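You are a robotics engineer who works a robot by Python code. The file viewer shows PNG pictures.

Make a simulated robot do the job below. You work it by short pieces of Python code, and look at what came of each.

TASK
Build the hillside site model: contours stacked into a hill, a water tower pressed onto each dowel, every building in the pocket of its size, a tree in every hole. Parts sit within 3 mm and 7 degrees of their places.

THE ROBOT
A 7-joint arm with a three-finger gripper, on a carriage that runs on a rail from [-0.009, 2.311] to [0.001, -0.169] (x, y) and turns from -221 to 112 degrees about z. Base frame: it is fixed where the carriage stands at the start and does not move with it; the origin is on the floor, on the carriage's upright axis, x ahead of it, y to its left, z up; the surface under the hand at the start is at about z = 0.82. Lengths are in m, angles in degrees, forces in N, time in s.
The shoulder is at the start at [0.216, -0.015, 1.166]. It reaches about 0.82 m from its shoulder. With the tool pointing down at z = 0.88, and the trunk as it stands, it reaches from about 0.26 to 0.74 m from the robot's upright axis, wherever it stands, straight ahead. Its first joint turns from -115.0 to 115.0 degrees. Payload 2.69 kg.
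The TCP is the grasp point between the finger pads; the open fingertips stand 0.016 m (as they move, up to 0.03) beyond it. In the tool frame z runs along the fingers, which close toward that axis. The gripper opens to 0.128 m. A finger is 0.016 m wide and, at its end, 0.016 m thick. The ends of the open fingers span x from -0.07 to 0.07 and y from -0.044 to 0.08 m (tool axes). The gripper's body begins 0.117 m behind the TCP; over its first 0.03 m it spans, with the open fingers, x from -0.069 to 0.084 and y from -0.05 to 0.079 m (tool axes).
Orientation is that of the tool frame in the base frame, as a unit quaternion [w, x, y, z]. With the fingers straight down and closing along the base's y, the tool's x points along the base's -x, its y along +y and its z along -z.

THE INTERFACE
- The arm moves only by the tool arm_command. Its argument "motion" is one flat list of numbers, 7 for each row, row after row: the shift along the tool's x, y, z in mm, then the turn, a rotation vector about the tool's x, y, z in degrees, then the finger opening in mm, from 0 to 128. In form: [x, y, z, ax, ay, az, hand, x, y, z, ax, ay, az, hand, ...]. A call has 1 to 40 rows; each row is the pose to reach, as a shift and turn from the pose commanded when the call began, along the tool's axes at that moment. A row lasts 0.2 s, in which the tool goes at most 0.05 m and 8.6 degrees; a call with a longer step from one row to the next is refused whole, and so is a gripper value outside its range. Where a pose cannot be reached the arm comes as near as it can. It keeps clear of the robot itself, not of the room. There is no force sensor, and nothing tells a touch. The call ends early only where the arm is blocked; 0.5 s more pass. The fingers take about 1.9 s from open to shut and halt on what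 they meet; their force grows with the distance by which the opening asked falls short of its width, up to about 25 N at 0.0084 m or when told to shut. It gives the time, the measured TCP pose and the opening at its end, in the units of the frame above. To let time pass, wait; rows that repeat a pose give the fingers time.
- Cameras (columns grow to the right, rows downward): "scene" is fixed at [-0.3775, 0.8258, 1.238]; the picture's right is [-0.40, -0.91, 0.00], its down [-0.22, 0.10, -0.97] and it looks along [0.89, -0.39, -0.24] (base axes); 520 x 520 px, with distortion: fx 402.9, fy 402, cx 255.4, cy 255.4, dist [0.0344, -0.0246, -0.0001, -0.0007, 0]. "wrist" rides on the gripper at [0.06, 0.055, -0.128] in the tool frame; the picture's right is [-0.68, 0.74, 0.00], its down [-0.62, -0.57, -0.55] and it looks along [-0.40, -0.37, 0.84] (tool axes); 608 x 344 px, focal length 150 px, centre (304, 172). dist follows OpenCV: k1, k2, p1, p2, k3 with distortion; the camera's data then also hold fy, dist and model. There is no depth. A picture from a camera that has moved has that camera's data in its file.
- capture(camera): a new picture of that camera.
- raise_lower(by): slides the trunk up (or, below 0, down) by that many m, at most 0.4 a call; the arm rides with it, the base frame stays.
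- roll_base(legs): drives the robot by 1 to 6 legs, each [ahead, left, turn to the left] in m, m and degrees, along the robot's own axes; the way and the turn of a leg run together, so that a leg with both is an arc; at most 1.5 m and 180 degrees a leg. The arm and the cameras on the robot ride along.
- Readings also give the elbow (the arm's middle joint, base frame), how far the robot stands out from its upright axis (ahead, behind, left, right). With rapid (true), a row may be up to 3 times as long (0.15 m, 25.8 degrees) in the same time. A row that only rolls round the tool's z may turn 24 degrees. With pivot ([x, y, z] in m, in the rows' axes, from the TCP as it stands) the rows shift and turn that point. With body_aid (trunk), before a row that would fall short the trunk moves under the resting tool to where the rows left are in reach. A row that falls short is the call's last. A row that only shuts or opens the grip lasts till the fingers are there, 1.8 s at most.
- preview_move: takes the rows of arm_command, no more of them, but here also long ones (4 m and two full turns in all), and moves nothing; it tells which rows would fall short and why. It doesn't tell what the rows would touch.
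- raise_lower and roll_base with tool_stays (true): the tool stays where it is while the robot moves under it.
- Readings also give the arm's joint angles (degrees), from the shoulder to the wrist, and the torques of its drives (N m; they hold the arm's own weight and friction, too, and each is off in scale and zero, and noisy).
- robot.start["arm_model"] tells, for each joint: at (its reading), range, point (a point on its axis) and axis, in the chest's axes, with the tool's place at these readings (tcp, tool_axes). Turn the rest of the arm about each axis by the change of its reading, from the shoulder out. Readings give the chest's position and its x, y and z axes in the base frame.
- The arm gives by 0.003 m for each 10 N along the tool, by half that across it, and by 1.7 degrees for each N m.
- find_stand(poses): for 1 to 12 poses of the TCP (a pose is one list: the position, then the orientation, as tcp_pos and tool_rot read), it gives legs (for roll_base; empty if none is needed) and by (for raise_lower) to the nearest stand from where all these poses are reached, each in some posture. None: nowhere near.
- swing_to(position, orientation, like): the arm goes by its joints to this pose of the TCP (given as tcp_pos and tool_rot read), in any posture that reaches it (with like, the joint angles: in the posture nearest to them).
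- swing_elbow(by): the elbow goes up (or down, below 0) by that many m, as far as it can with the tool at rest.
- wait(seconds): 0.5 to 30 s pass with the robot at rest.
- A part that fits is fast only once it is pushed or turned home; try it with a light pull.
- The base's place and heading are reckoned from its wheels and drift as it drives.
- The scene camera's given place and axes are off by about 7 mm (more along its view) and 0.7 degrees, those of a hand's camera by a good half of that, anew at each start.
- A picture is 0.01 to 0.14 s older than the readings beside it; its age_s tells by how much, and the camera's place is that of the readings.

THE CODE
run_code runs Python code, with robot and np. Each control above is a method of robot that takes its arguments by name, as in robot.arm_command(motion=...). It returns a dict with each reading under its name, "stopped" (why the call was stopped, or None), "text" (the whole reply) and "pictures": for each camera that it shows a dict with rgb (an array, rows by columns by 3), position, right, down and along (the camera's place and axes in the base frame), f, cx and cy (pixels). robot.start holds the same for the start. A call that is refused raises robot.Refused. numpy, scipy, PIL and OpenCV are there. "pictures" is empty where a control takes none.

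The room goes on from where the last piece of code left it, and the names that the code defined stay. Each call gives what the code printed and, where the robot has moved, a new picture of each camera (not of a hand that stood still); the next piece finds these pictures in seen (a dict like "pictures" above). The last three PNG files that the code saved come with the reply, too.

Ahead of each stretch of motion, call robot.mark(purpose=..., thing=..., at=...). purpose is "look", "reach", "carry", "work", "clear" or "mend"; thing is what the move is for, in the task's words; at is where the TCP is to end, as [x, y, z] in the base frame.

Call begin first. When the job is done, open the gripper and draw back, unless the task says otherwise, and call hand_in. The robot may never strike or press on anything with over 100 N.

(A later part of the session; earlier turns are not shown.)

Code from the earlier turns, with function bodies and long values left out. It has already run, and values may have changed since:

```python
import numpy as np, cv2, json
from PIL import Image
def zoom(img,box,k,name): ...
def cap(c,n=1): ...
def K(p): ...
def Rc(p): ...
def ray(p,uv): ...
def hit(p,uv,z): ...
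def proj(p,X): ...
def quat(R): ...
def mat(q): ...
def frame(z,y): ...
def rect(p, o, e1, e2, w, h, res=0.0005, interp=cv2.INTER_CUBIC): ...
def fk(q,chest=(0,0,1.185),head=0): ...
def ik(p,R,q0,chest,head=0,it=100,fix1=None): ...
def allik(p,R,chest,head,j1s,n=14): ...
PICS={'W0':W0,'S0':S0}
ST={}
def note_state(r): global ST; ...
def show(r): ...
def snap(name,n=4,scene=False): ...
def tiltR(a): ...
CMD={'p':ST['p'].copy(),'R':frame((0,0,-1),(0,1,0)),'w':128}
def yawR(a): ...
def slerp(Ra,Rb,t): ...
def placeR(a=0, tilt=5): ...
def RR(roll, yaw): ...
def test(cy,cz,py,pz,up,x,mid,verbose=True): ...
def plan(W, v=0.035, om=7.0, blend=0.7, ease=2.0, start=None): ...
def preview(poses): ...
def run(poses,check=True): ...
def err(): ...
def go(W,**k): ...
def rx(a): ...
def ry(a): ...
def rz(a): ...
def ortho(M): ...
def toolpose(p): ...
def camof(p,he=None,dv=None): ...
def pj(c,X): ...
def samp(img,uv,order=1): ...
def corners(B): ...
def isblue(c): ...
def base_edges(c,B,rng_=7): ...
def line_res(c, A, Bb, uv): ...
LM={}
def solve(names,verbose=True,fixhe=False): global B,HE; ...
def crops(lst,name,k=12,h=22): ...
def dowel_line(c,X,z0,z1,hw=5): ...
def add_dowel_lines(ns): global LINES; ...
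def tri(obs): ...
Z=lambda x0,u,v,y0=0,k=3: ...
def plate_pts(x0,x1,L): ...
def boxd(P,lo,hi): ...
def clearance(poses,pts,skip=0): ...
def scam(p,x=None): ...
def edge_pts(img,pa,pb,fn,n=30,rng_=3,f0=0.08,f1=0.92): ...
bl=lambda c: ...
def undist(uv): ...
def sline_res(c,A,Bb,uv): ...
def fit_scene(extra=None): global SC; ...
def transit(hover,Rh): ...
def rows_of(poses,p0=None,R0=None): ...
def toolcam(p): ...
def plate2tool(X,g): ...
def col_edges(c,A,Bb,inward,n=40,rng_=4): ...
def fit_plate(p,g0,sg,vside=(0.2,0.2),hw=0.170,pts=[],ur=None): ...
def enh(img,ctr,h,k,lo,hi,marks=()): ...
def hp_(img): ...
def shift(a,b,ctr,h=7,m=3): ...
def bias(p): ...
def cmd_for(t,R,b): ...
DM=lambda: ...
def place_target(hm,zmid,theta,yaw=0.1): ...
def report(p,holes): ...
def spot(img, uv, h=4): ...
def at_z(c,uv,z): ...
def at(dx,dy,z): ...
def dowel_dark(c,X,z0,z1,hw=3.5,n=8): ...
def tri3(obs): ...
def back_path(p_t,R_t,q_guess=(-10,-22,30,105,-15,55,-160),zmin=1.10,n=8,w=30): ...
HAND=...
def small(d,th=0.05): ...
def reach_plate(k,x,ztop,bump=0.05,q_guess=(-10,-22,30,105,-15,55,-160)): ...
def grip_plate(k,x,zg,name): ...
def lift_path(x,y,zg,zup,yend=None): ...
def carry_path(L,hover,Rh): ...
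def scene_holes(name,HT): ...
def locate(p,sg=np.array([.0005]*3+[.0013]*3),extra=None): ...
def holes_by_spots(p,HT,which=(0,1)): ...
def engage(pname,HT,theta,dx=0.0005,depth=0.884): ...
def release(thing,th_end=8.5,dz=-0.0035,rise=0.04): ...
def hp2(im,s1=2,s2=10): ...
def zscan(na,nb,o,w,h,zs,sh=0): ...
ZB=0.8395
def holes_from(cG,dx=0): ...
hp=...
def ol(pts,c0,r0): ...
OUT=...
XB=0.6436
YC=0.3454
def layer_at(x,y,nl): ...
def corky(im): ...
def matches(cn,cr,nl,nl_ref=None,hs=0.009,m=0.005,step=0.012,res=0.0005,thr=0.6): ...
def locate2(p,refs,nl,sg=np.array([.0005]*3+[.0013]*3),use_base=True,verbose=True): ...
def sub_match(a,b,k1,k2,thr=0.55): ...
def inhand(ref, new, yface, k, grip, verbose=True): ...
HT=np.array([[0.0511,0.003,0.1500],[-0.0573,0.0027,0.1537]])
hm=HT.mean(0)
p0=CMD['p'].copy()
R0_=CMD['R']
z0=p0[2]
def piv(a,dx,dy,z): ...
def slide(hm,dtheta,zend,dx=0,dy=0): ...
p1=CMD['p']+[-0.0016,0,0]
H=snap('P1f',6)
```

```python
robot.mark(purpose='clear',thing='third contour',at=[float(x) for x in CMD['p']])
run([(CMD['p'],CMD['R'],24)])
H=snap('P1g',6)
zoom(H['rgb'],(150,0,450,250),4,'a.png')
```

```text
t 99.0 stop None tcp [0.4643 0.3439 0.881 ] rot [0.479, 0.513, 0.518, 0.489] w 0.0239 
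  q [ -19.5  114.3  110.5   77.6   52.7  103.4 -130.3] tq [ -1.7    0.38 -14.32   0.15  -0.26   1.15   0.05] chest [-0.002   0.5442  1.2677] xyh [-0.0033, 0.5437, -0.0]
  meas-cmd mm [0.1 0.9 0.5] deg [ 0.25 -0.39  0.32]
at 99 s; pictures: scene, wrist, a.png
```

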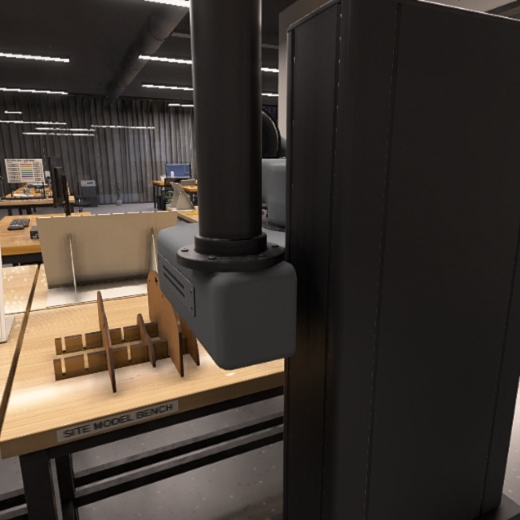

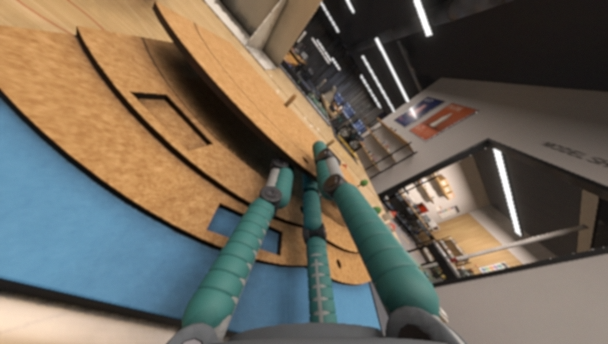

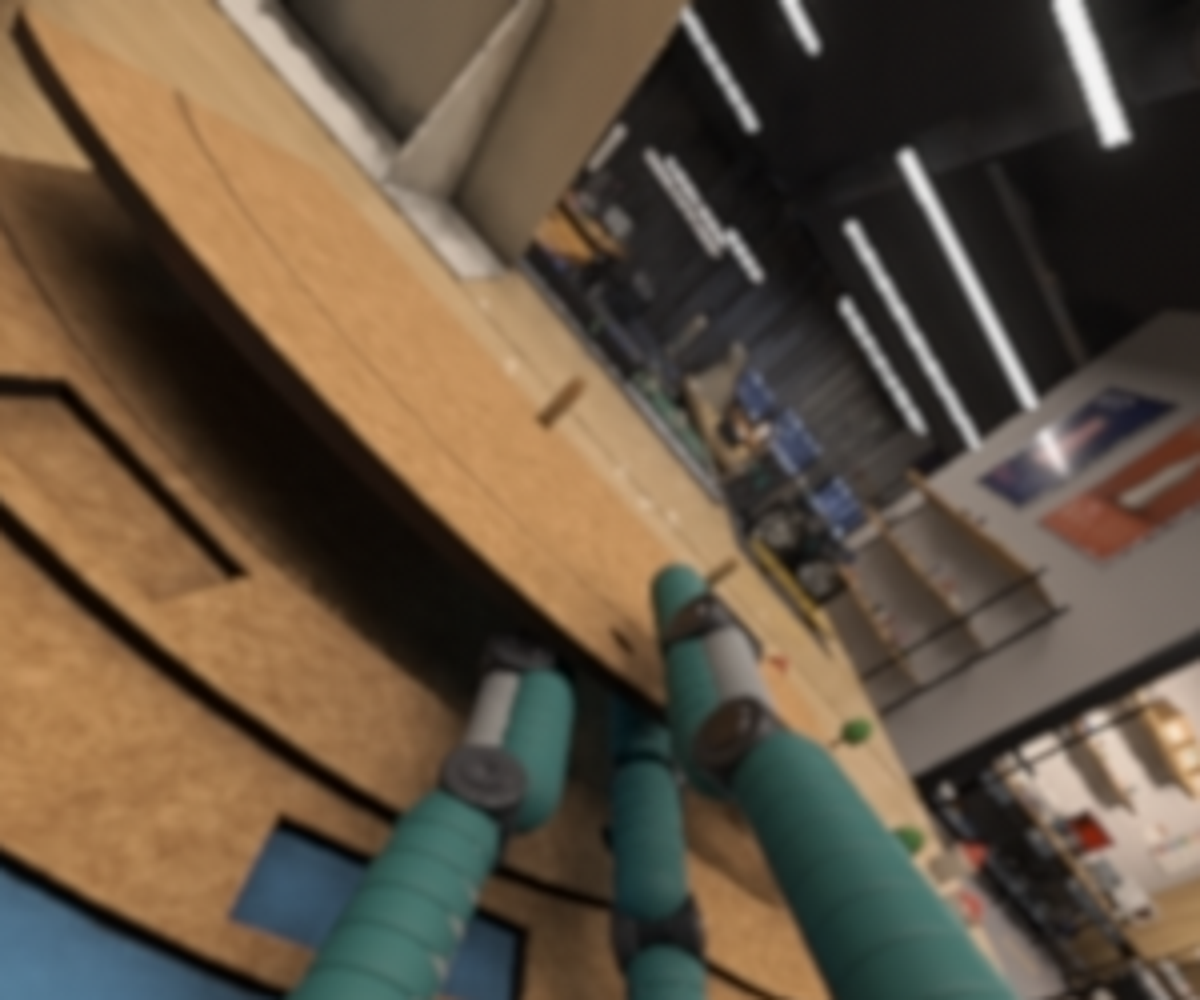

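```python
def release(thing,th_end=8.5,dz=-0.0035,rise=0.04,opened=False,back=0.057):
    p1=CMD['p'].copy(); Rc1=CMD['R']; R8=RR(90-th_end,-270)
    e=p1+[-back,-0.004,rise]
    robot.mark(purpose='clear',thing=thing,at=[float(x) for x in e])
    ps=([] if opened else [(p1,Rc1,24)])+plan([(p1+[-0.32*back,0,dz*.45],slerp(Rc1,R8,.5),24),(p1+[-back+.014,0,dz],R8,24),(p1+[-back,0,dz+.0015],R8,26),(e,R8,30,0.015)],v=0.009,start=(p1,Rc1,24),ease=1.5)
    return run(ps)
release('third contour',opened=True)
H=snap('R1',6); locate2(H,[('R4',2)],3)
zoom(H['rgb'],(50,0,450,260),3,'a.png')
Image.fromarray(rect(camof(H),(0.67,0.54,ZB+0.018),(0,-1,0),(-1,0,0),0.39,0.34,0.0004)).save('b.png')
Image.fromarray(np.vstack([rect(camof(PICS[n]),(0.32,y,1.02),(1,0,0),(0,0,-1),0.39,0.12,0.0004) for n,y in (('A1',0.6680),('G1',0.668),('G2a',0.668),('V1',0.662))])).save('c.png')
```

```text
t 101.9 stop None tcp [0.4075 0.3415 0.9193] rot [0.462, 0.536, 0.535, 0.461] w 0.0297 
  q [  -9.9  119.8   93.4  104.9   47.2   90.5 -134.7] tq [ -0.51  -0.25 -13.57   1.96  -1.08   0.99  -0.01] chest [-0.0019  0.5431  1.2455] xyh [-0.0033, 0.5436, -0.0]
  meas-cmd mm [ 0.3  2.5 -1.2] deg [-0.01 -0.01 -0.11]
  locate [-0.17  0.1   0.1 ] [-0.02 -0.02 -0.01] cost 6.9 [8, 35, 1, 0]
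  matches [10] median px [0.05 0.13]
at 102 s; pictures: scene, wrist, a.png, b.png, c.png
```

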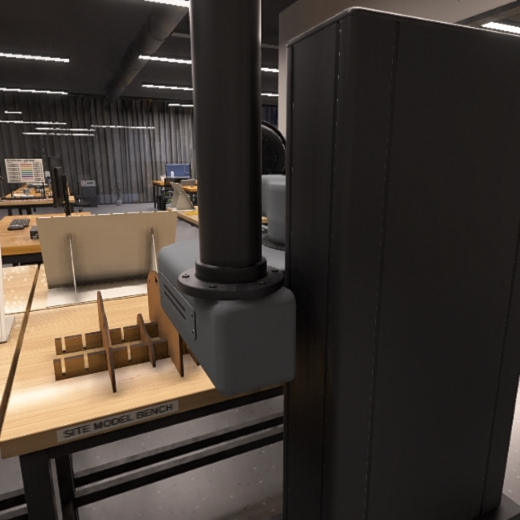

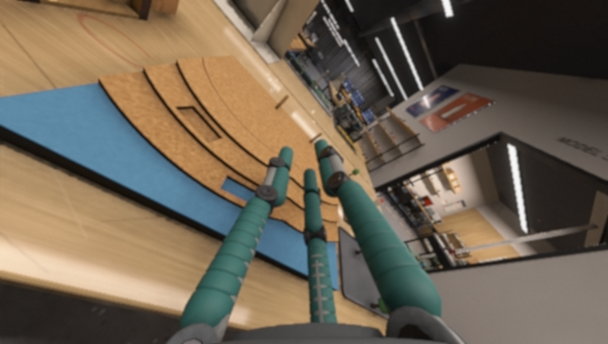

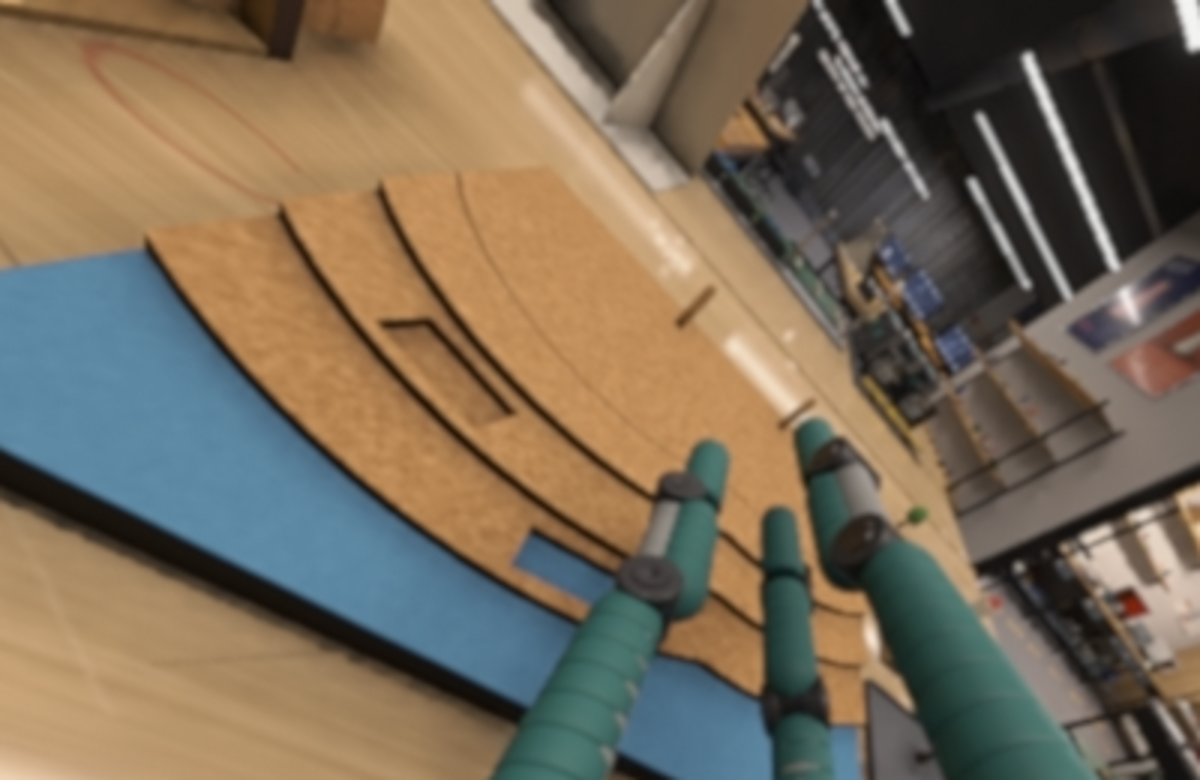

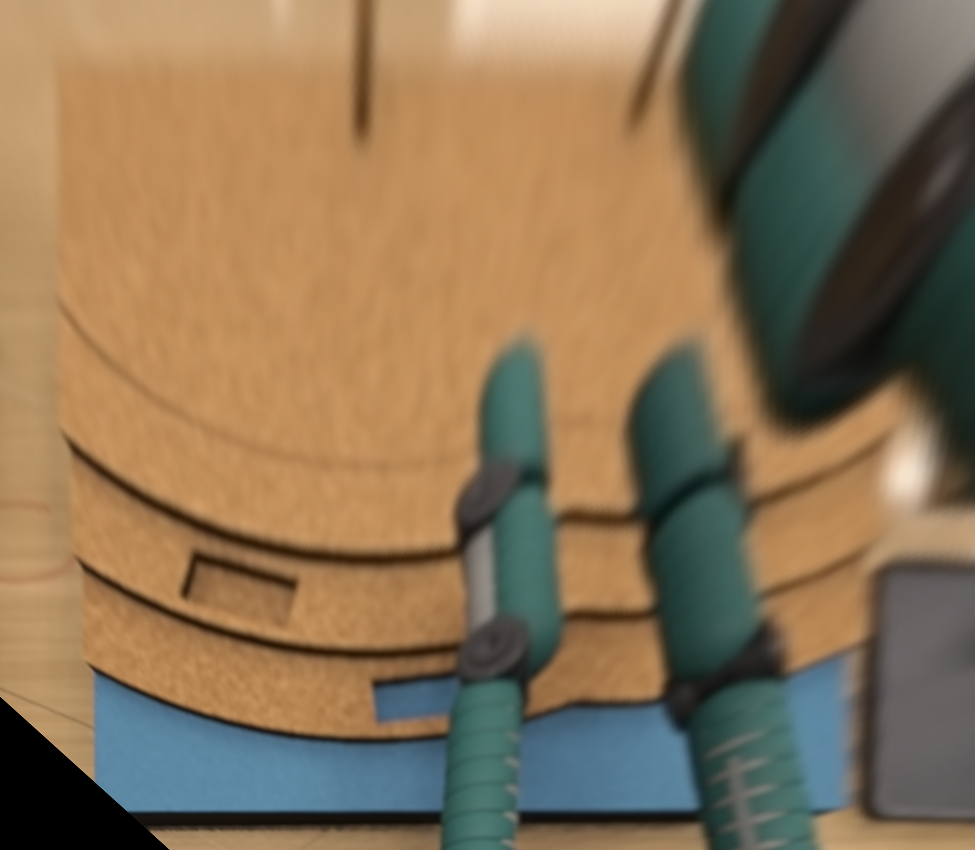

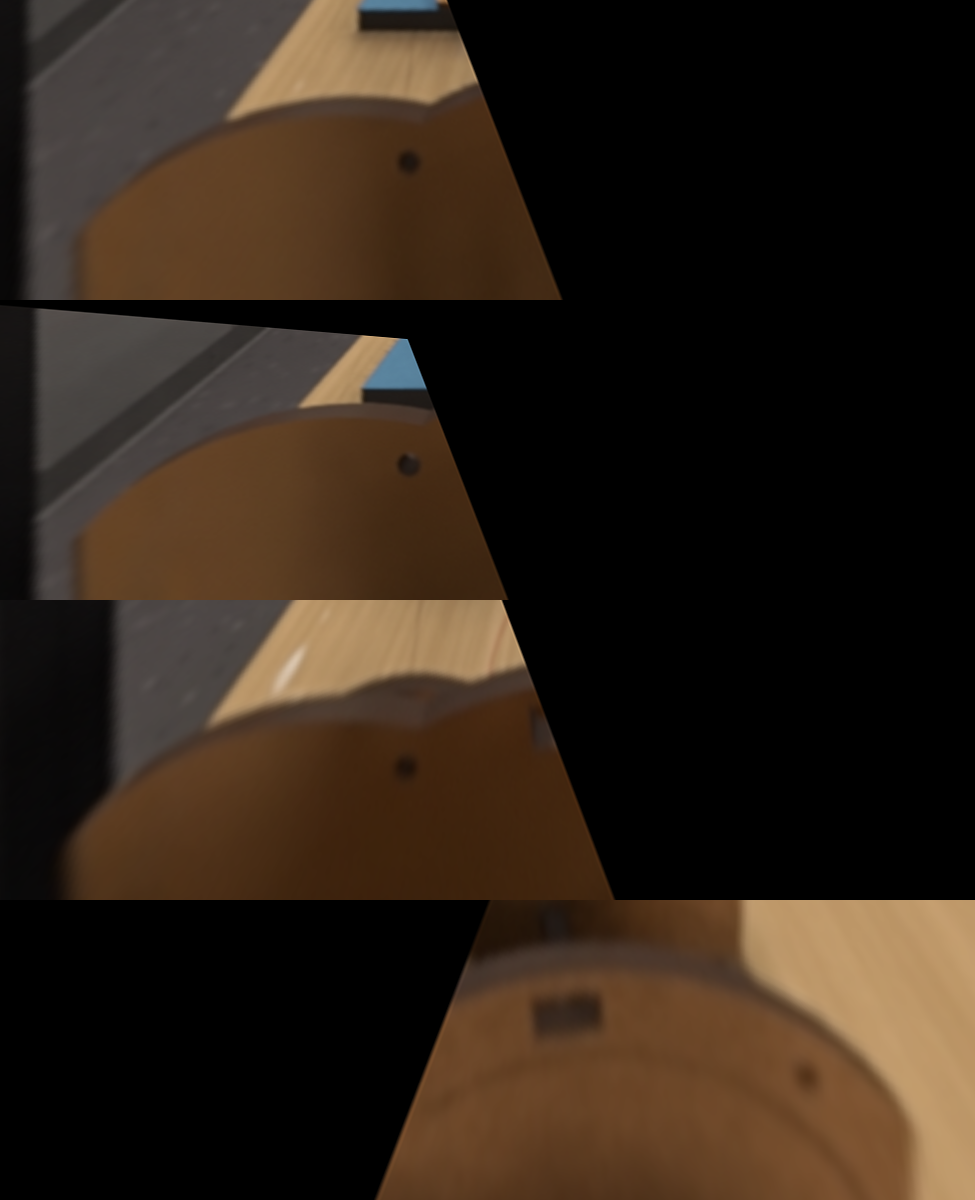

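```python
RACK={3:(0.7912,0.958),5:(0.7072,0.893),6:(0.6652,0.992),7:(0.6232,0.927)}
ps,qb=reach_plate(6,0.512,0.980,bump=0.06,q_guess=(15,-35,30,115,-10,35,-165))
print(len(ps),qb.round(0),small(clearance(ps,HAND)),preview(ps))
ps2=plan([([0.512,0.6694,0.972],RR(0,0),30),([0.512,0.6694,1.04],RR(0,0),0),([0.512,0.665,1.08],RR(0,-5),0),([0.512,0.66,1.12],RR(0,-14),0)],start=ps[-1])
print(preview(ps+ps2))
```

```text
37 [  10.  -37.   29.  115.  -11.   42. -163.] {'rack6': (0.005, 33), 'body': (0.032, 0), 'low': (0.013, 0)} every row is in reach
every row is in reach
at 102 s; pictures: scene, wrist
```

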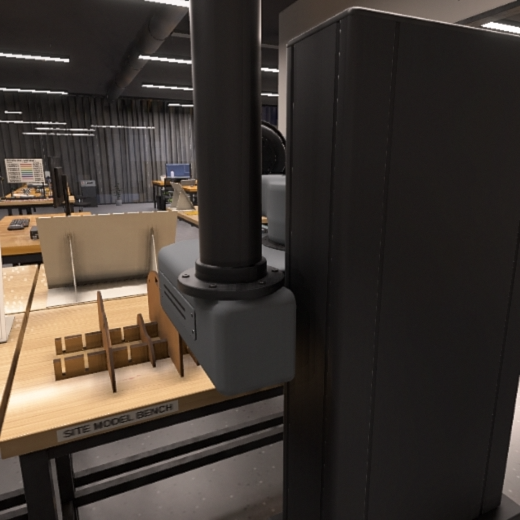

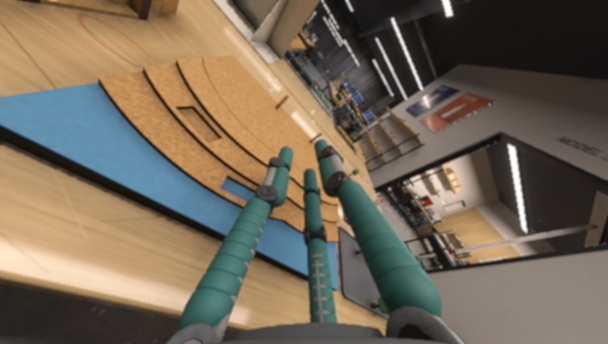

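```python
ps,qb=reach_plate(6,0.512,0.988,bump=0.06,q_guess=(15,-35,30,115,-10,35,-165))
print(len(ps),small(clearance(ps,HAND)))
robot.mark(purpose='reach',thing='fourth contour',at=[0.512,0.6694,0.972])
if run(ps):
    H=snap('A6',6,True); locate(H)
    c=camof(H); Image.fromarray(np.vstack([rect(c,(0.32,0.6622,1.02),(1,0,0),(0,0,-1),0.39,0.2,0.0004),rect(c,(0.32,0.7882,1.0),(1,0,0),(0,0,-1),0.39,0.18,0.0004)])).save('b.png')
```

```text
37 {'rack6': (0.013, 33), 'body': (0.032, 0), 'low': (0.013, 0)}
t 109.8 stop None tcp [0.5099 0.6721 1.0389] rot [-0.001, 1.0, 0.0, 0.0] w 0.0297 
  q [ -11.5   -6.    24.9  120.5  -10.2   40.1 -172.9] tq [ -1.52   0.14 -13.22  -4.52  -0.24  -0.01   0.03] chest [-0.0017  0.5428  1.2455] xyh [-0.0033, 0.5436, -0.0]
  meas-cmd mm [-2.1  0.7  0.9] deg [0.11 0.   0.  ]
  locate [ 0.47 -0.92 -0.03] [-0.05 -0.04  0.1 ] cost 11.0 [8, 39, 0, 0]
at 110 s; pictures: scene, wrist, b.png
```

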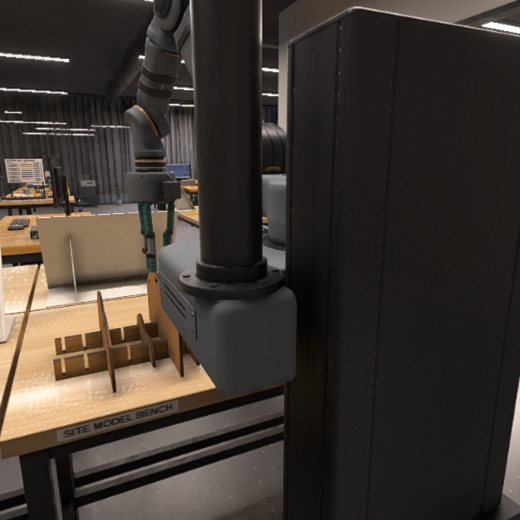

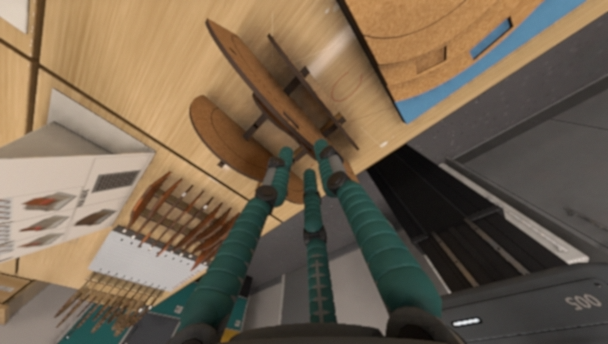

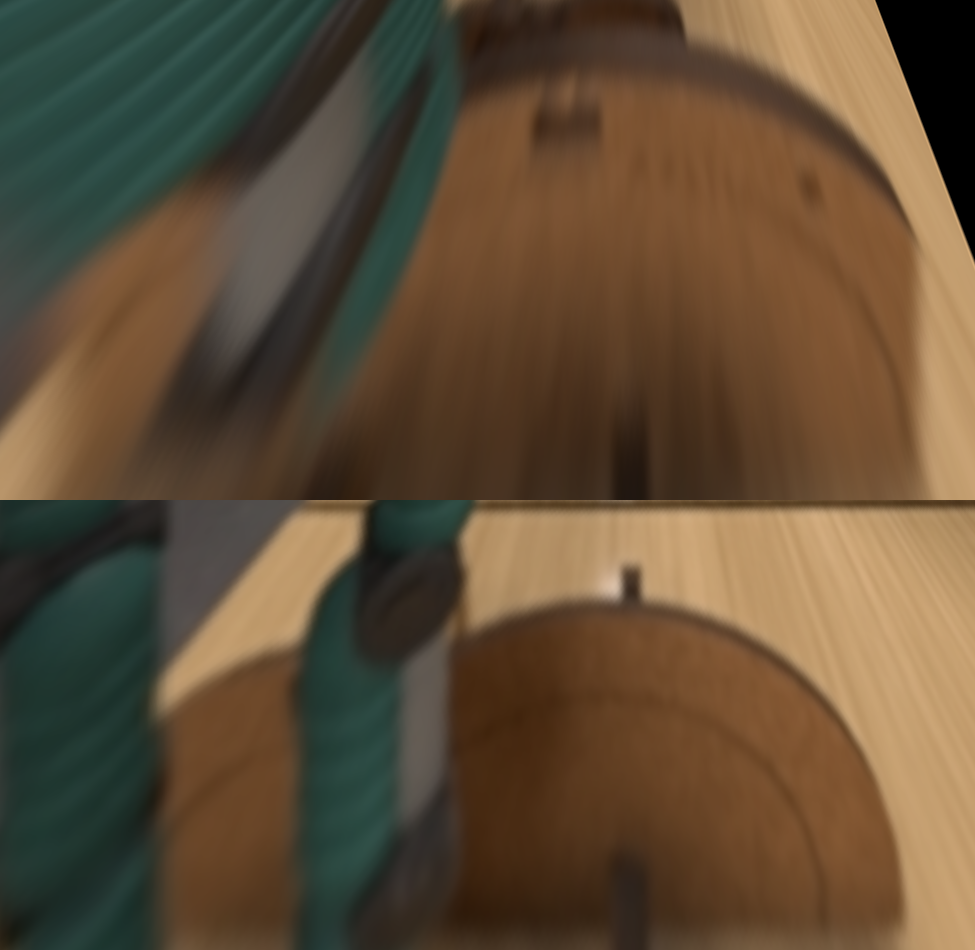

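```python
def rackok(ps,pts,skip=0,th=0.012):
    c=clearance(ps,pts,skip); print(len(ps),small(c)); return min([v[0] for k,v in c.items() if k.startswith('rack')]+[1])>th
grip_plate(6,0.512,0.972,'G6'); del RACK[6]
HT=holes_from(camof(PICS['G6'])); HT[:,1]=0.003; hm=HT.mean(0); print(HT)
PP=plate_pts(-0.168,0.175,0.146)
t,R=place_target(hm,0.9065,4.5)
ps=lift_path(0.512,0.6694,0.972,1.125,0.63)
robot.mark(purpose='carry',thing='fourth contour',at=[float(x) for x in t])
if ST['w']>0.011 and rackok(ps,PP,3) and run(ps):
    snap('H6',6,True)
    ps=carry_path(0.146,t,R)
    if rackok(ps,PP) and run(ps):
        H=snap('P6a',16); hp=pj(toolcam(H),HT+[0,.003,0]); locate2(H,[('R1',3)],3); report(H,HT)
        Hh=inhand(['A6'],'P6a',0.6622,4,'G6'); inhand(['G6'],'P6a',0.6622,4,'G6'); inhand(['A6'],'G6',0.6622,4,'G6'); d=holes_by_spots(H,HT+[0,.0005,0],(0,))
        Image.fromarray(np.hstack([enh(H['rgb'],h,12,24,150,205,hp) for h in hp])).save('a.png')
```

```text
t 112.2 stop None tcp [0.5127 0.6696 0.9734] rot [-0.001, 1.0, 0.0, -0.001] w 0.0134 
  q [ -11.    -6.1   36.1  122.5   -5.9   25.  -169.5] tq [ -1.43  -1.03 -14.11  -3.84   0.24  -0.14  -0.07] chest [-0.0019  0.543   1.2455] xyh [-0.0033, 0.5436, -0.0]
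  meas-cmd mm [0.7 0.2 1.4] deg [0.11 0.11 0.  ]
grip pose [0.512  0.6687 0.9735]
[[ 0.0559  0.003   0.1173]
 [-0.0524  0.003   0.1226]]
14 {'rack3': (0.03, 13), 'rack5': (0.037, 3), 'rack7': (0.019, 4), 'low': (0.025, 3)}
t 115.3 stop None tcp [0.5158 0.6311 1.1306] rot [-0.003, 0.867, -0.498, -0.001] w 0.0134 
  q [ -12.5    3.3   12.8  112.9  -16.8   63.6 -128.3] tq [ -1.68  -0.29 -11.24  -6.7   -0.16   0.13   0.05] chest [-0.0018  0.5433  1.2455] xyh [-0.0033, 0.5436, -0.0]
  meas-cmd mm [0.8 1.1 0.6] deg [ 0.36 -0.07  0.25]
36 {'rack3': (0.03, 0), 'rack7': (0.049, 11), 'dowel': (0.011, 35), 'low': (0.031, 35)}
t 122.9 stop None tcp [0.4974 0.3411 0.9126] rot [0.478, 0.522, 0.518, 0.48] w 0.0134 
  q [   2.1   87.1  100.5  107.4   60.3  104.2 -150.4] tq [ -1.43   0.14 -13.57   2.79  -1.64   0.85  -0.03] chest [-0.0024  0.5439  1.2441] xyh [-0.0033, 0.5436, -0.0]
  meas-cmd mm [-0.2  1.6 -0.3] deg [ 0.34  0.2  -0.23]
  locate [-0.03 -0.53  0.38] [ 0.   -0.01  0.07] cost 24.7 [0, 0, 1, 0]
  matches [67] median px [0.34 0.26]
  hole-dowel mm L [-0.2  1.2 11.8] R [-0.2  1.3  9.6] tcp [0.4974 0.3408 0.9126]
['A6'] P6a 81 z 0.86 t [-0.4 -0.7 -1.1] r [0.74 0.25 0.23] sd [0.2 0.4 0.6] [0.22 0.16 0.17] med 0.32 [[56.0, 1.9, 116.0], [-52.3, 1.3, 121.7]]
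['G6'] P6a 136 z 0.86 t [ 0.   0.3 -0.1] r [ 0.43 -0.03 -0.17] sd [0.1 0.3 0.5] [0.19 0.13 0.14] med 0.15 [[55.9, 3.1, 117.3], [-52.4, 3.3, 122.5]]
['A6'] G6 75 z 0.86 t [-0.  -1.1 -0.5] r [ 0.17 -0.02  0.27] sd [0.2 0.4 0.7] [0.26 0.17 0.2 ] med 0.36 [[55.8, 2.7, 116.9], [-52.5, 2.1, 122.1]]
  spot 0 [282.3 103. ] 63 [-0.6 -0.  -0. ]
at 123 s; pictures: scene, wrist, a.png
```

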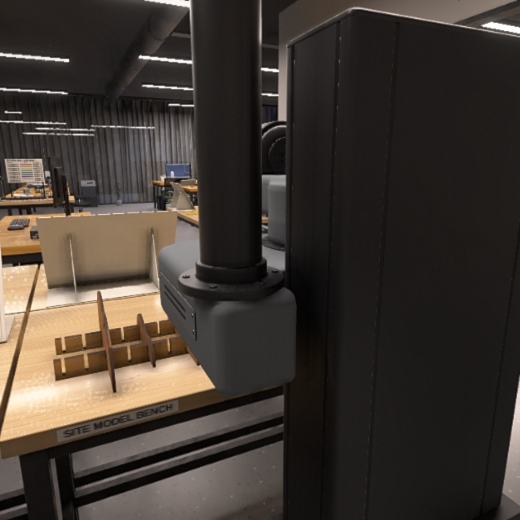

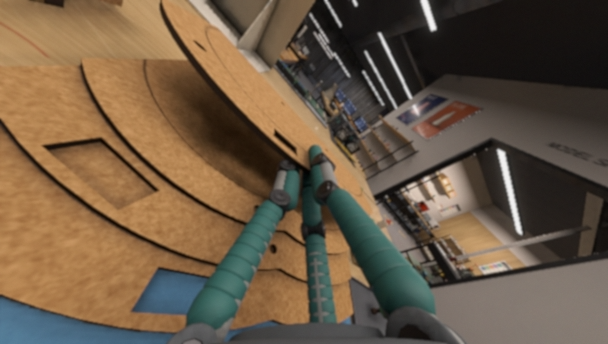

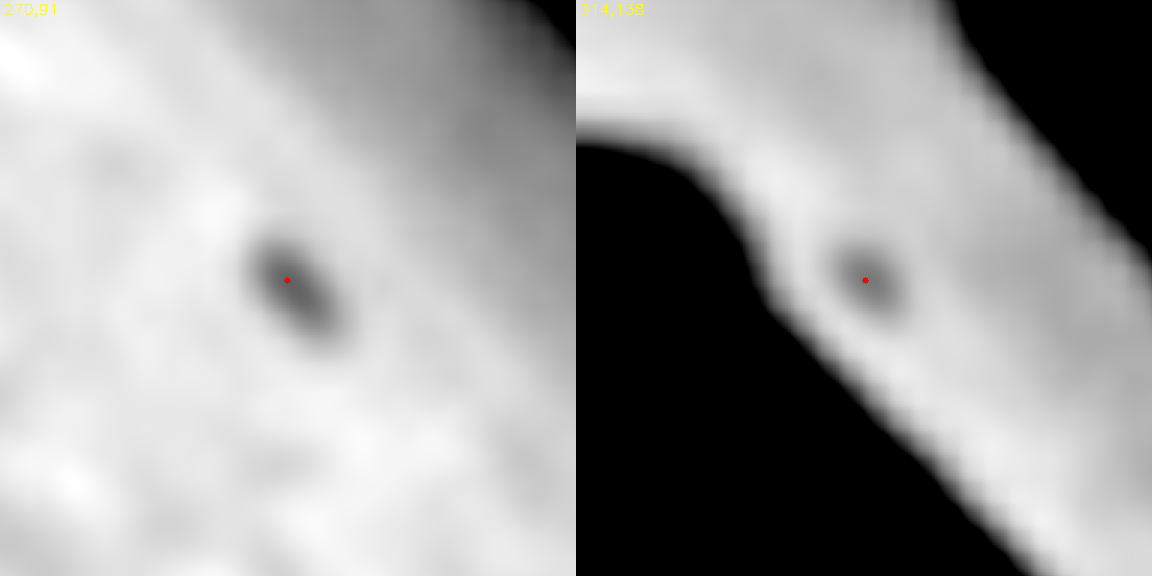

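```python
def yaw_for(HT,theta):
    R=RR(90-theta,-270); h=R@(HT[0]-HT[1]); d=LM['dL']-LM['dR']
    return np.degrees(np.arctan2(d[1],d[0])-np.arctan2(h[1],h[0]))
def engage(pname,HT,theta,depth=0.884,wig=0.0006,dx=0.,dy=0.):
    b=bias(PICS[pname]); hm=HT.mean(0); yw=yaw_for(HT,theta); print('  yaw',round(yw,2))
    def P(z,a=0,c=0):
        t,R=place_target(hm,z,theta,yw); return (*cmd_for(t+[dx+a*wig,dy+c*wig,0],R,b),0)
    z0=(camof(PICS[pname])['t']+camof(PICS[pname])['R']@hm)[2]
    ps=[P((z0+0.8995)/2),P(0.8995),P(0.8975),P(0.8955,1,1),P(0.894,-1,1),P(0.8925,-1,-1),P(0.891,1,-1),P(0.888),P(depth)]
    return run(ps)
HT=np.array([[0.0555,0.003,0.1170],[-0.0528,0.003,0.1223]]); hm=HT.mean(0)
engage('P6a',HT,4.5)
H=snap('P6b',6); locate2(H,[('R1',3)],3); report(H,HT)
crops([(H['rgb'],u,[]) for u in (hp[0],hp[1],hp[0])],'a.png',k=10,h=20)
```

```text
yaw 0.03
t 125.0 stop None tcp [0.497  0.3407 0.8906] rot [0.483, 0.517, 0.518, 0.481] w 0.0134 
  q [   3.1   85.9  105.3  101.    59.7  105.2 -149.6] tq [ -0.62   0.09 -12.9    2.45  -1.42   0.56  -0.02] chest [-0.0022  0.544   1.2442] xyh [-0.0033, 0.5436, -0.0]
  meas-cmd mm [-1.1  2.  -0.1] deg [ 0.16 -0.16 -0.13]
  locate [ 1.63 -0.58  0.32] [ 0.01 -0.02 -0.02] cost 42.4 0
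  matches [32] median px [0.37 0.21]
  hole-dowel mm L [ 0.8  0.2 -8.6] R [ 0.7  0.3 -9.9] tcp [0.4986 0.3404 0.8911]
at 125 s; pictures: scene, wrist, a.png
```

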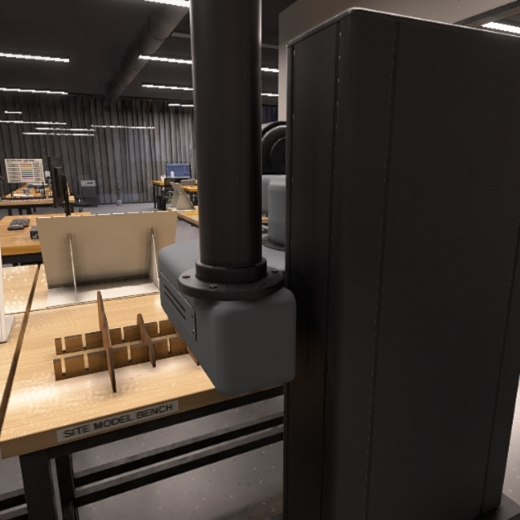

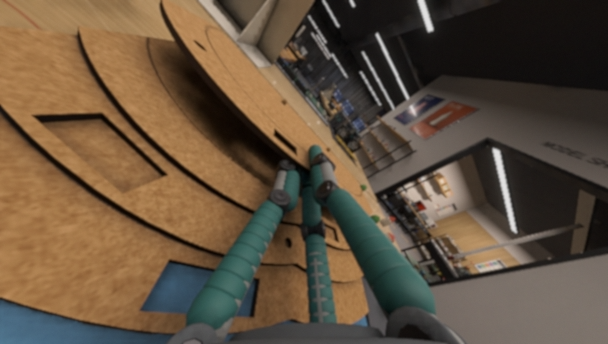

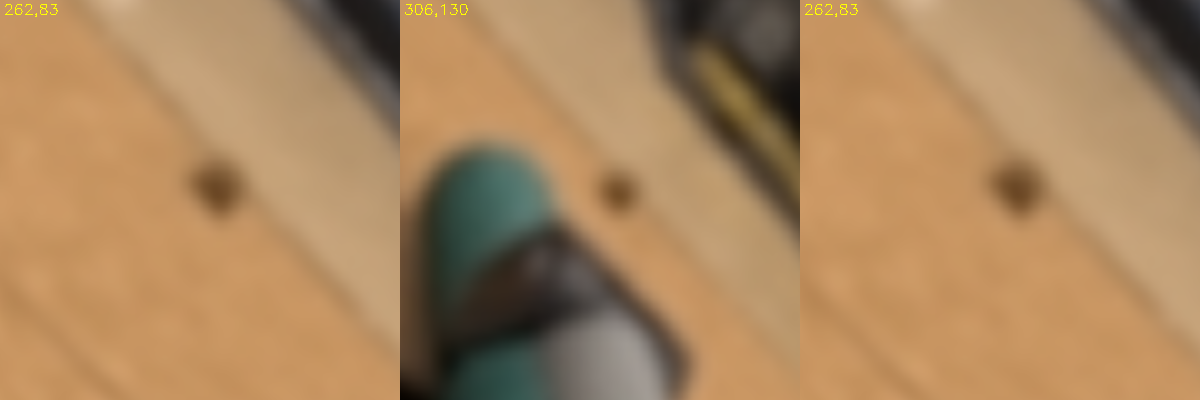

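```python
robot.mark(purpose='carry',thing='fourth contour',at=[0.498,0.3405,0.8865])
def lower_release(thing,zend,theta_add=0.5,back=0.050,th_end=8.5,dz=-0.002,rise=0.04):
    p0=CMD['p'].copy(); Rc1=ry(theta_add)@CMD['R']; p1=np.array([p0[0],p0[1],zend]); R8=RR(90-th_end,-270)
    if zend<p0[2]-0.0005: 
        ps=plan([(p1,Rc1,0)],v=0.004,ease=1)
        if not run(ps): return
    return release(thing,th_end,dz,rise,False,back)
lower_release('fourth contour',0.8865)
H=snap('R6',6); locate2(H,[('R1',3)],4)
zoom(H['rgb'],(50,0,450,260),3,'a.png')
Image.fromarray(rect(camof(H),(0.67,0.54,ZB+0.024),(0,-1,0),(-1,0,0),0.39,0.34,0.0004)).save('b.png')
```

```text
t 125.8 stop None tcp [0.4989 0.3401 0.8873] rot [0.479, 0.52, 0.52, 0.48] w 0.0134 
  q [   3.2   85.6  105.6  100.7   60.5  104.5 -149. ] tq [ -1.96  -0.31 -13.39   2.7   -1.58   0.74   0.06] chest [-0.0025  0.544   1.2441] xyh [-0.0033, 0.5436, -0.0]
  meas-cmd mm [0.8 1.4 0.8] deg [ 0.39 -0.09 -0.02]
t 129.0 stop None tcp [0.4488 0.3345 0.9274] rot [0.461, 0.537, 0.536, 0.461] w 0.029 
  q [   7.8   95.    94.4  116.7   56.9   90.7 -148.1] tq [ -1.03  -0.54 -12.08   3.28  -1.63   0.78   0.02] chest [-0.0025  0.5441  1.2441] xyh [-0.0033, 0.5436, -0.0]
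  meas-cmd mm [ 0.7 -0.2  0.9] deg [ 0.05  0.16 -0.06]
  locate [-0.94  0.07  0.4 ] [ 0.04  0.03 -0.06] cost 16.7 [0, 14, 0, 0]
  matches [19] median px [0.13 0.14]
at 129 s; pictures: scene, wrist, a.png, b.png
```

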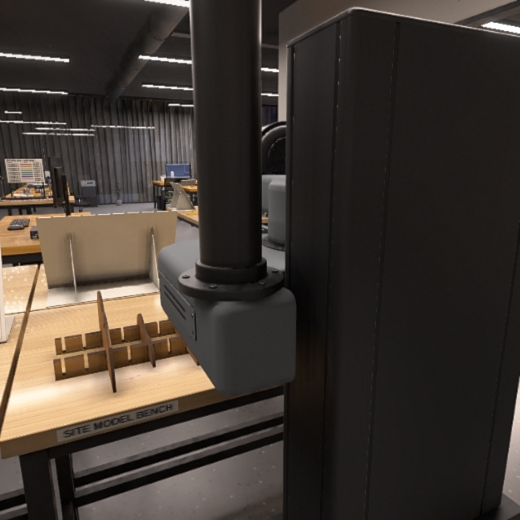

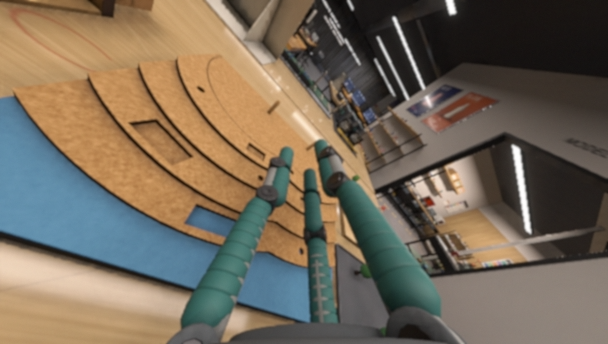

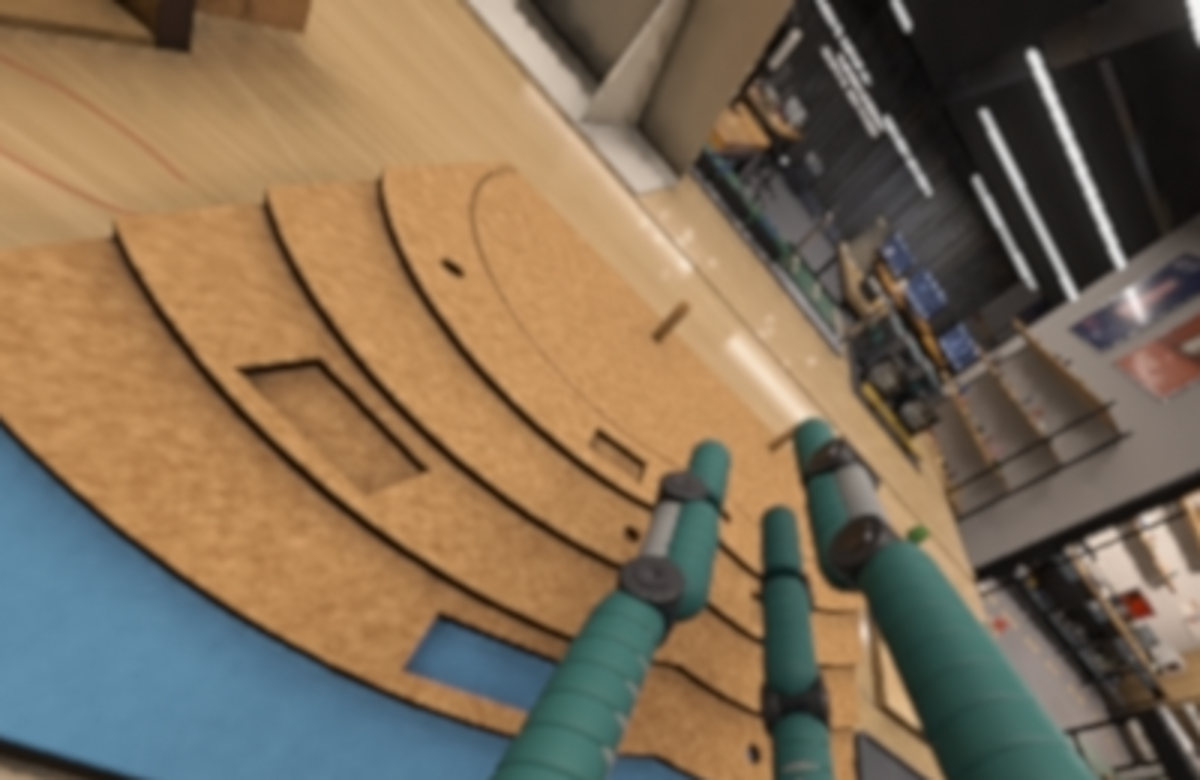

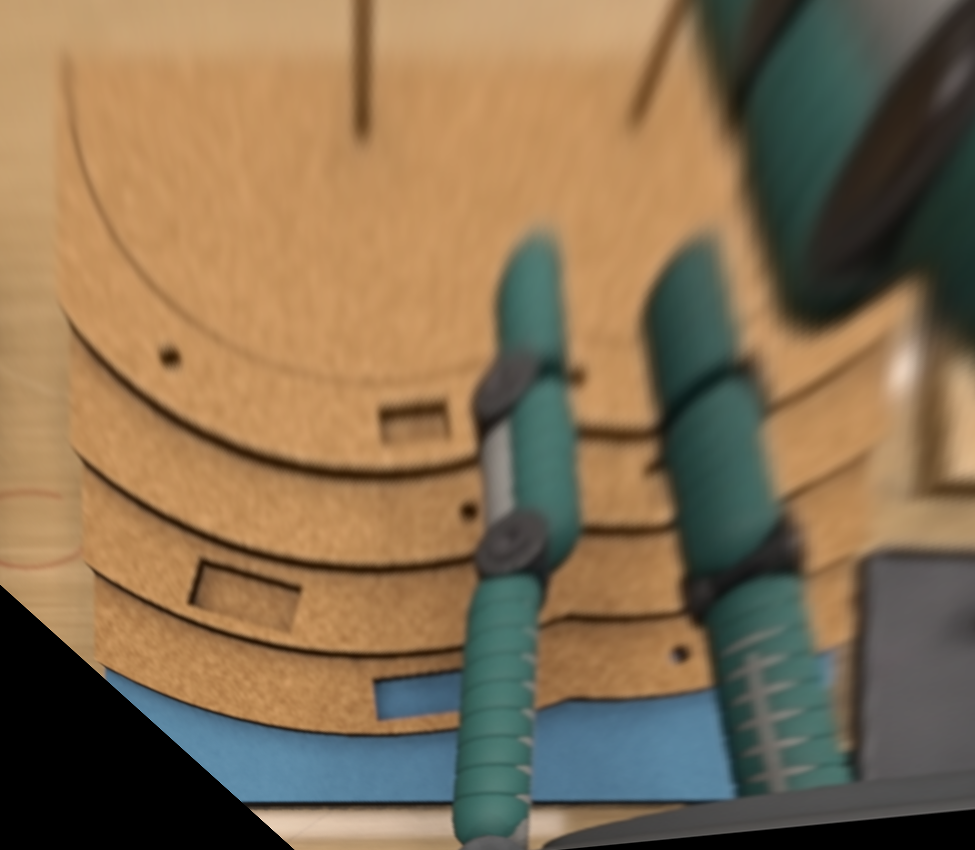

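```python
def ol2(pts): a=np.array(pts,float)[::-1]; return np.c_[0.54-0.0004*a[:,0]-YC,XB-(0.67-0.0004*a[:,1])]
OUT[5]=ol2([(67,65),(75,150),(100,215),(150,285),(220,342),(300,373),(370,382),(450,372),(500,358),(580,340),(640,341),(740,315),(820,250),(870,150),(885,65)])
ps,qb=reach_plate(3,0.515,0.952,bump=0.07,q_guess=(-5,-30,50,110,-8,30,-160))
robot.mark(purpose='reach',thing='fifth contour',at=[0.515,0.7954,0.9466])
if rackok(ps,HAND,0,0.009) and run(ps):
    H=snap('A3',6,True); locate(H)
    c=camof(H); Image.fromarray(np.vstack([rect(c,(0.32,0.7882,1.0),(1,0,0),(0,0,-1),0.39,0.18,0.0004),rect(c,(0.32,0.7102,0.92),(1,0,0),(0,0,-1),0.39,0.1,0.0004),rect(c,(0.32,0.6262,0.95),(1,0,0),(0,0,-1),0.39,0.13,0.0004)])).save('b.png')
```

```text
37 {'rack3': (0.015, 34), 'rack7': (0.033, 26), 'low': (0.019, 0)}
t 136.9 stop None tcp [0.5159 0.7992 1.0021] rot [0.0, 1.0, 0.0, -0.001] w 0.029 
  q [ -45.4   23.3   38.8  103.8  -11.2   43.6 -169.2] tq [ -1.35  -0.25 -15.75  -5.32   0.06   0.07   0.05] chest [-0.0026  0.5439  1.2436] xyh [-0.0033, 0.5436, -0.0]
  meas-cmd mm [0.9 1.8 0.1] deg [0.   0.11 0.  ]
  locate [ 0.2  -0.14 -0.04] [ 0.   -0.01  0.04] cost 1.6 [10, 18, 0, 0]
at 137 s; pictures: scene, wrist, b.png
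```

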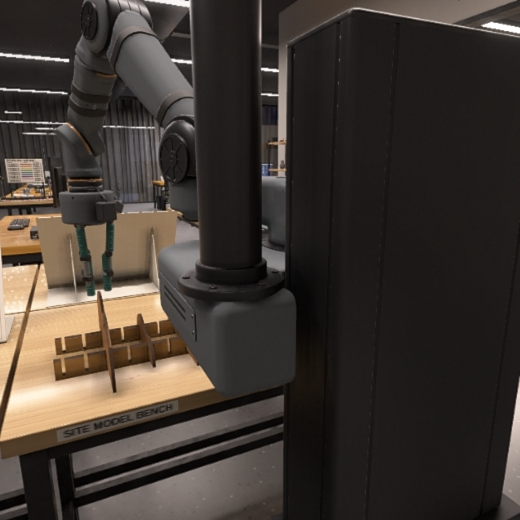

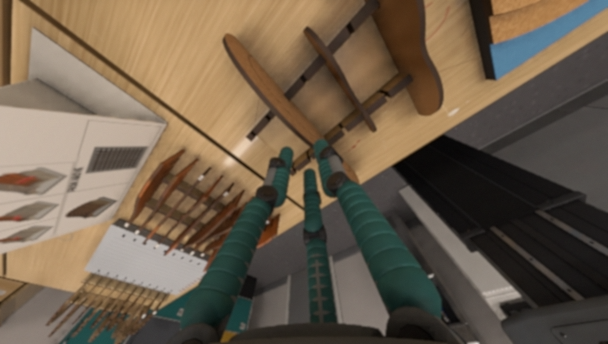

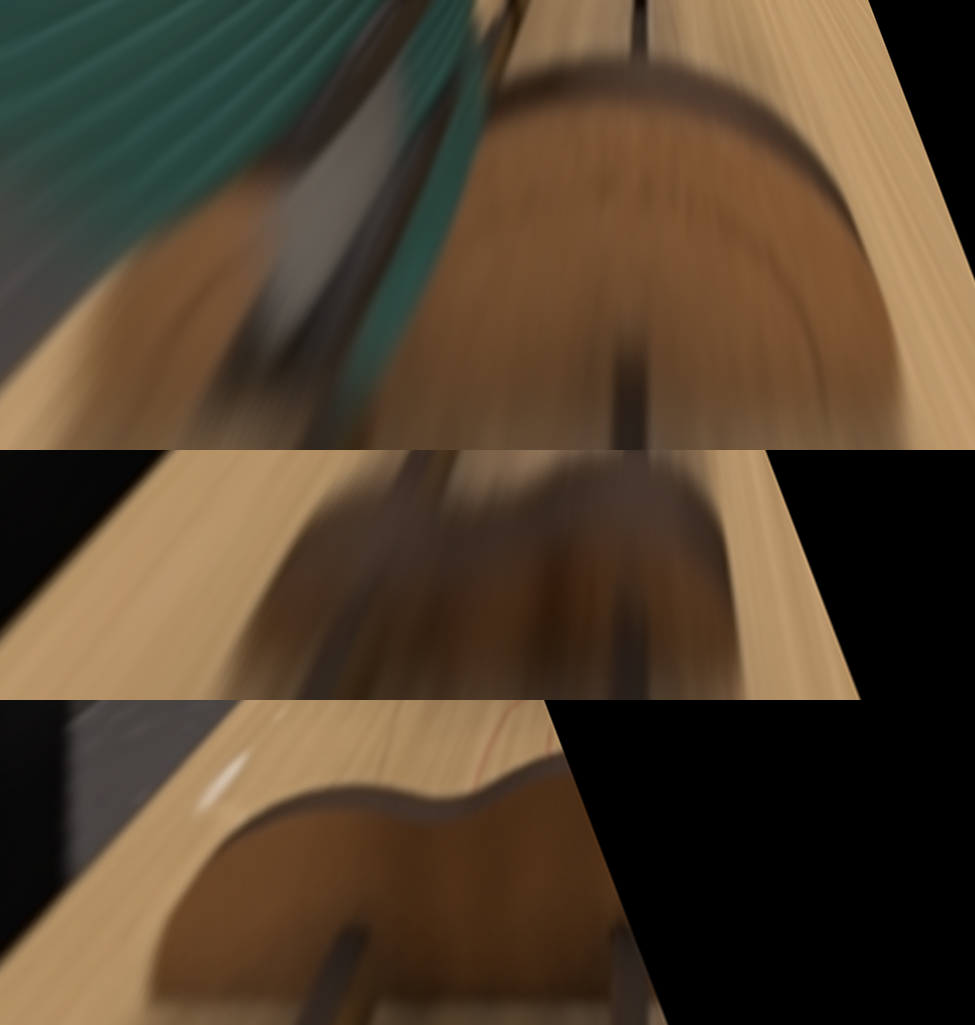

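```python
grip_plate(3,0.515,0.9460,'G3'); del RACK[3]
HT=holes_from(camof(PICS['G3'])); HT[:,1]=0.003; hm=HT.mean(0); print(HT)
PP=plate_pts(-0.168,0.168,0.12)
t,R=place_target(hm,0.9065,5.5)
ps=lift_path(0.515,0.7954,0.946,1.07,0.74)
robot.mark(purpose='carry',thing='fifth contour',at=[float(x) for x in t])
if ST['w']>0.011 and rackok(ps,PP,3) and run(ps):
    snap('H3',6,True); Image.fromarray(scene_holes('H3',HT)).save('b.png')
    ps=carry_path(0.12,t,R)
    if rackok(ps,PP) and run(ps):
        H=snap('P3a',16); hp=pj(toolcam(H),HT+[0,.003,0]); locate2(H,[('R6',4)],4); report(H,HT)
        Image.fromarray(np.hstack([enh(H['rgb'],h,12,24,150,205,hp) for h in hp])).save('a.png')
        Hh=inhand(['A3','A6'],'P3a',0.7882,5,'G3'); inhand(['G3'],'P3a',0.7882,5,'G3'); inhand(['A3','A6'],'G3',0.7882,5,'G3'); d=holes_by_spots(H,HT+[0,.0005,0],(0,))
```

```text
t 138.8 stop None tcp [0.5143 0.7952 0.9478] rot [0.0, 1.0, -0.001, -0.003] w 0.0132 
  q [ -45.4   23.8   46.7  105.    -8.3   33.  -166.7] tq [ -3.5   -1.12 -17.1   -4.82   0.52   0.09   0.11] chest [-0.0023  0.5436  1.2436] xyh [-0.0033, 0.5436, -0.0]
  meas-cmd mm [-0.7 -0.2  1.8] deg [ 0.    0.34 -0.11]
grip pose [0.5146 0.7946 0.9477]
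[[ 0.0535  0.003   0.0914]
 [-0.0548  0.003   0.0969]]
13 {'rack7': (0.027, 9), 'low': (0.025, 3)}
t 141.7 stop None tcp [0.5154 0.7416 1.0769] rot [0.001, 0.867, -0.498, -0.002] w 0.0132 
  q [ -47.3   34.4   27.3  104.   -15.2   57.1 -122.5] tq [ -1.95  -0.69 -15.01  -6.27  -0.21   0.1    0.02] chest [-0.0024  0.5439  1.2439] xyh [-0.0033, 0.5436, -0.0]
  meas-cmd mm [0.4 1.6 1.9] deg [0.02 0.26 0.25]
36 {'rack7': (0.028, 0), 'dowel': (0.01, 35), 'low': (0.031, 35)}
t 149.4 stop None tcp [0.5236 0.3423 0.9128] rot [0.473, 0.525, 0.524, 0.475] w 0.0132 
  q [ -24.2  105.1   96.3   94.9   67.4  104.2 -133.6] tq [ -1.46   0.13 -16.21   0.32  -0.67   1.    -0.03] chest [-0.0019  0.5443  1.2437] xyh [-0.0033, 0.5437, -0.0]
  meas-cmd mm [0.2 0.4 0.3] deg [ 0.17  0.29 -0.05]
  locate [0.32 0.62 0.8 ] [ 0.05 -0.04  0.  ] cost 16.5 0
  matches [60] median px [0.17 0.16]
  hole-dowel mm L [-0.1  1.  13.4] R [ 0.2  1.1 11.3] tcp [0.5235 0.3429 0.9137]
['A3', 'A6'] P3a 195 z 0.86 t [-1.2  0.9 -2.1] r [ 0.33  0.24 -0.3 ] sd [0.2 0.4 0.7] [0.31 0.24 0.2 ] med 0.37 [[52.6, 3.5, 89.1], [-55.6, 4.2, 95.1]]
['G3'] P3a 112 z 0.86 t [ 0.   0.3 -0.1] r [0.95 0.02 0.1 ] sd [0.2 0.3 0.5] [0.24 0.18 0.15] med 0.11 [[53.5, 2.3, 91.3], [-54.7, 2.2, 96.9]]
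['A3', 'A6'] G3 177 z 0.86 t [-1.4  0.4 -0.8] r [-0.13  0.52 -0.21] sd [0.2 0.4 0.8] [0.37 0.26 0.24] med 0.35 [[52.9, 3.8, 90.1], [-55.3, 4.4, 96.6]]
  spot 0 [281.8 108.1] 70 [-1.4 -0.1  0. ]
at 149 s; pictures: scene, wrist, b.png, a.png
```

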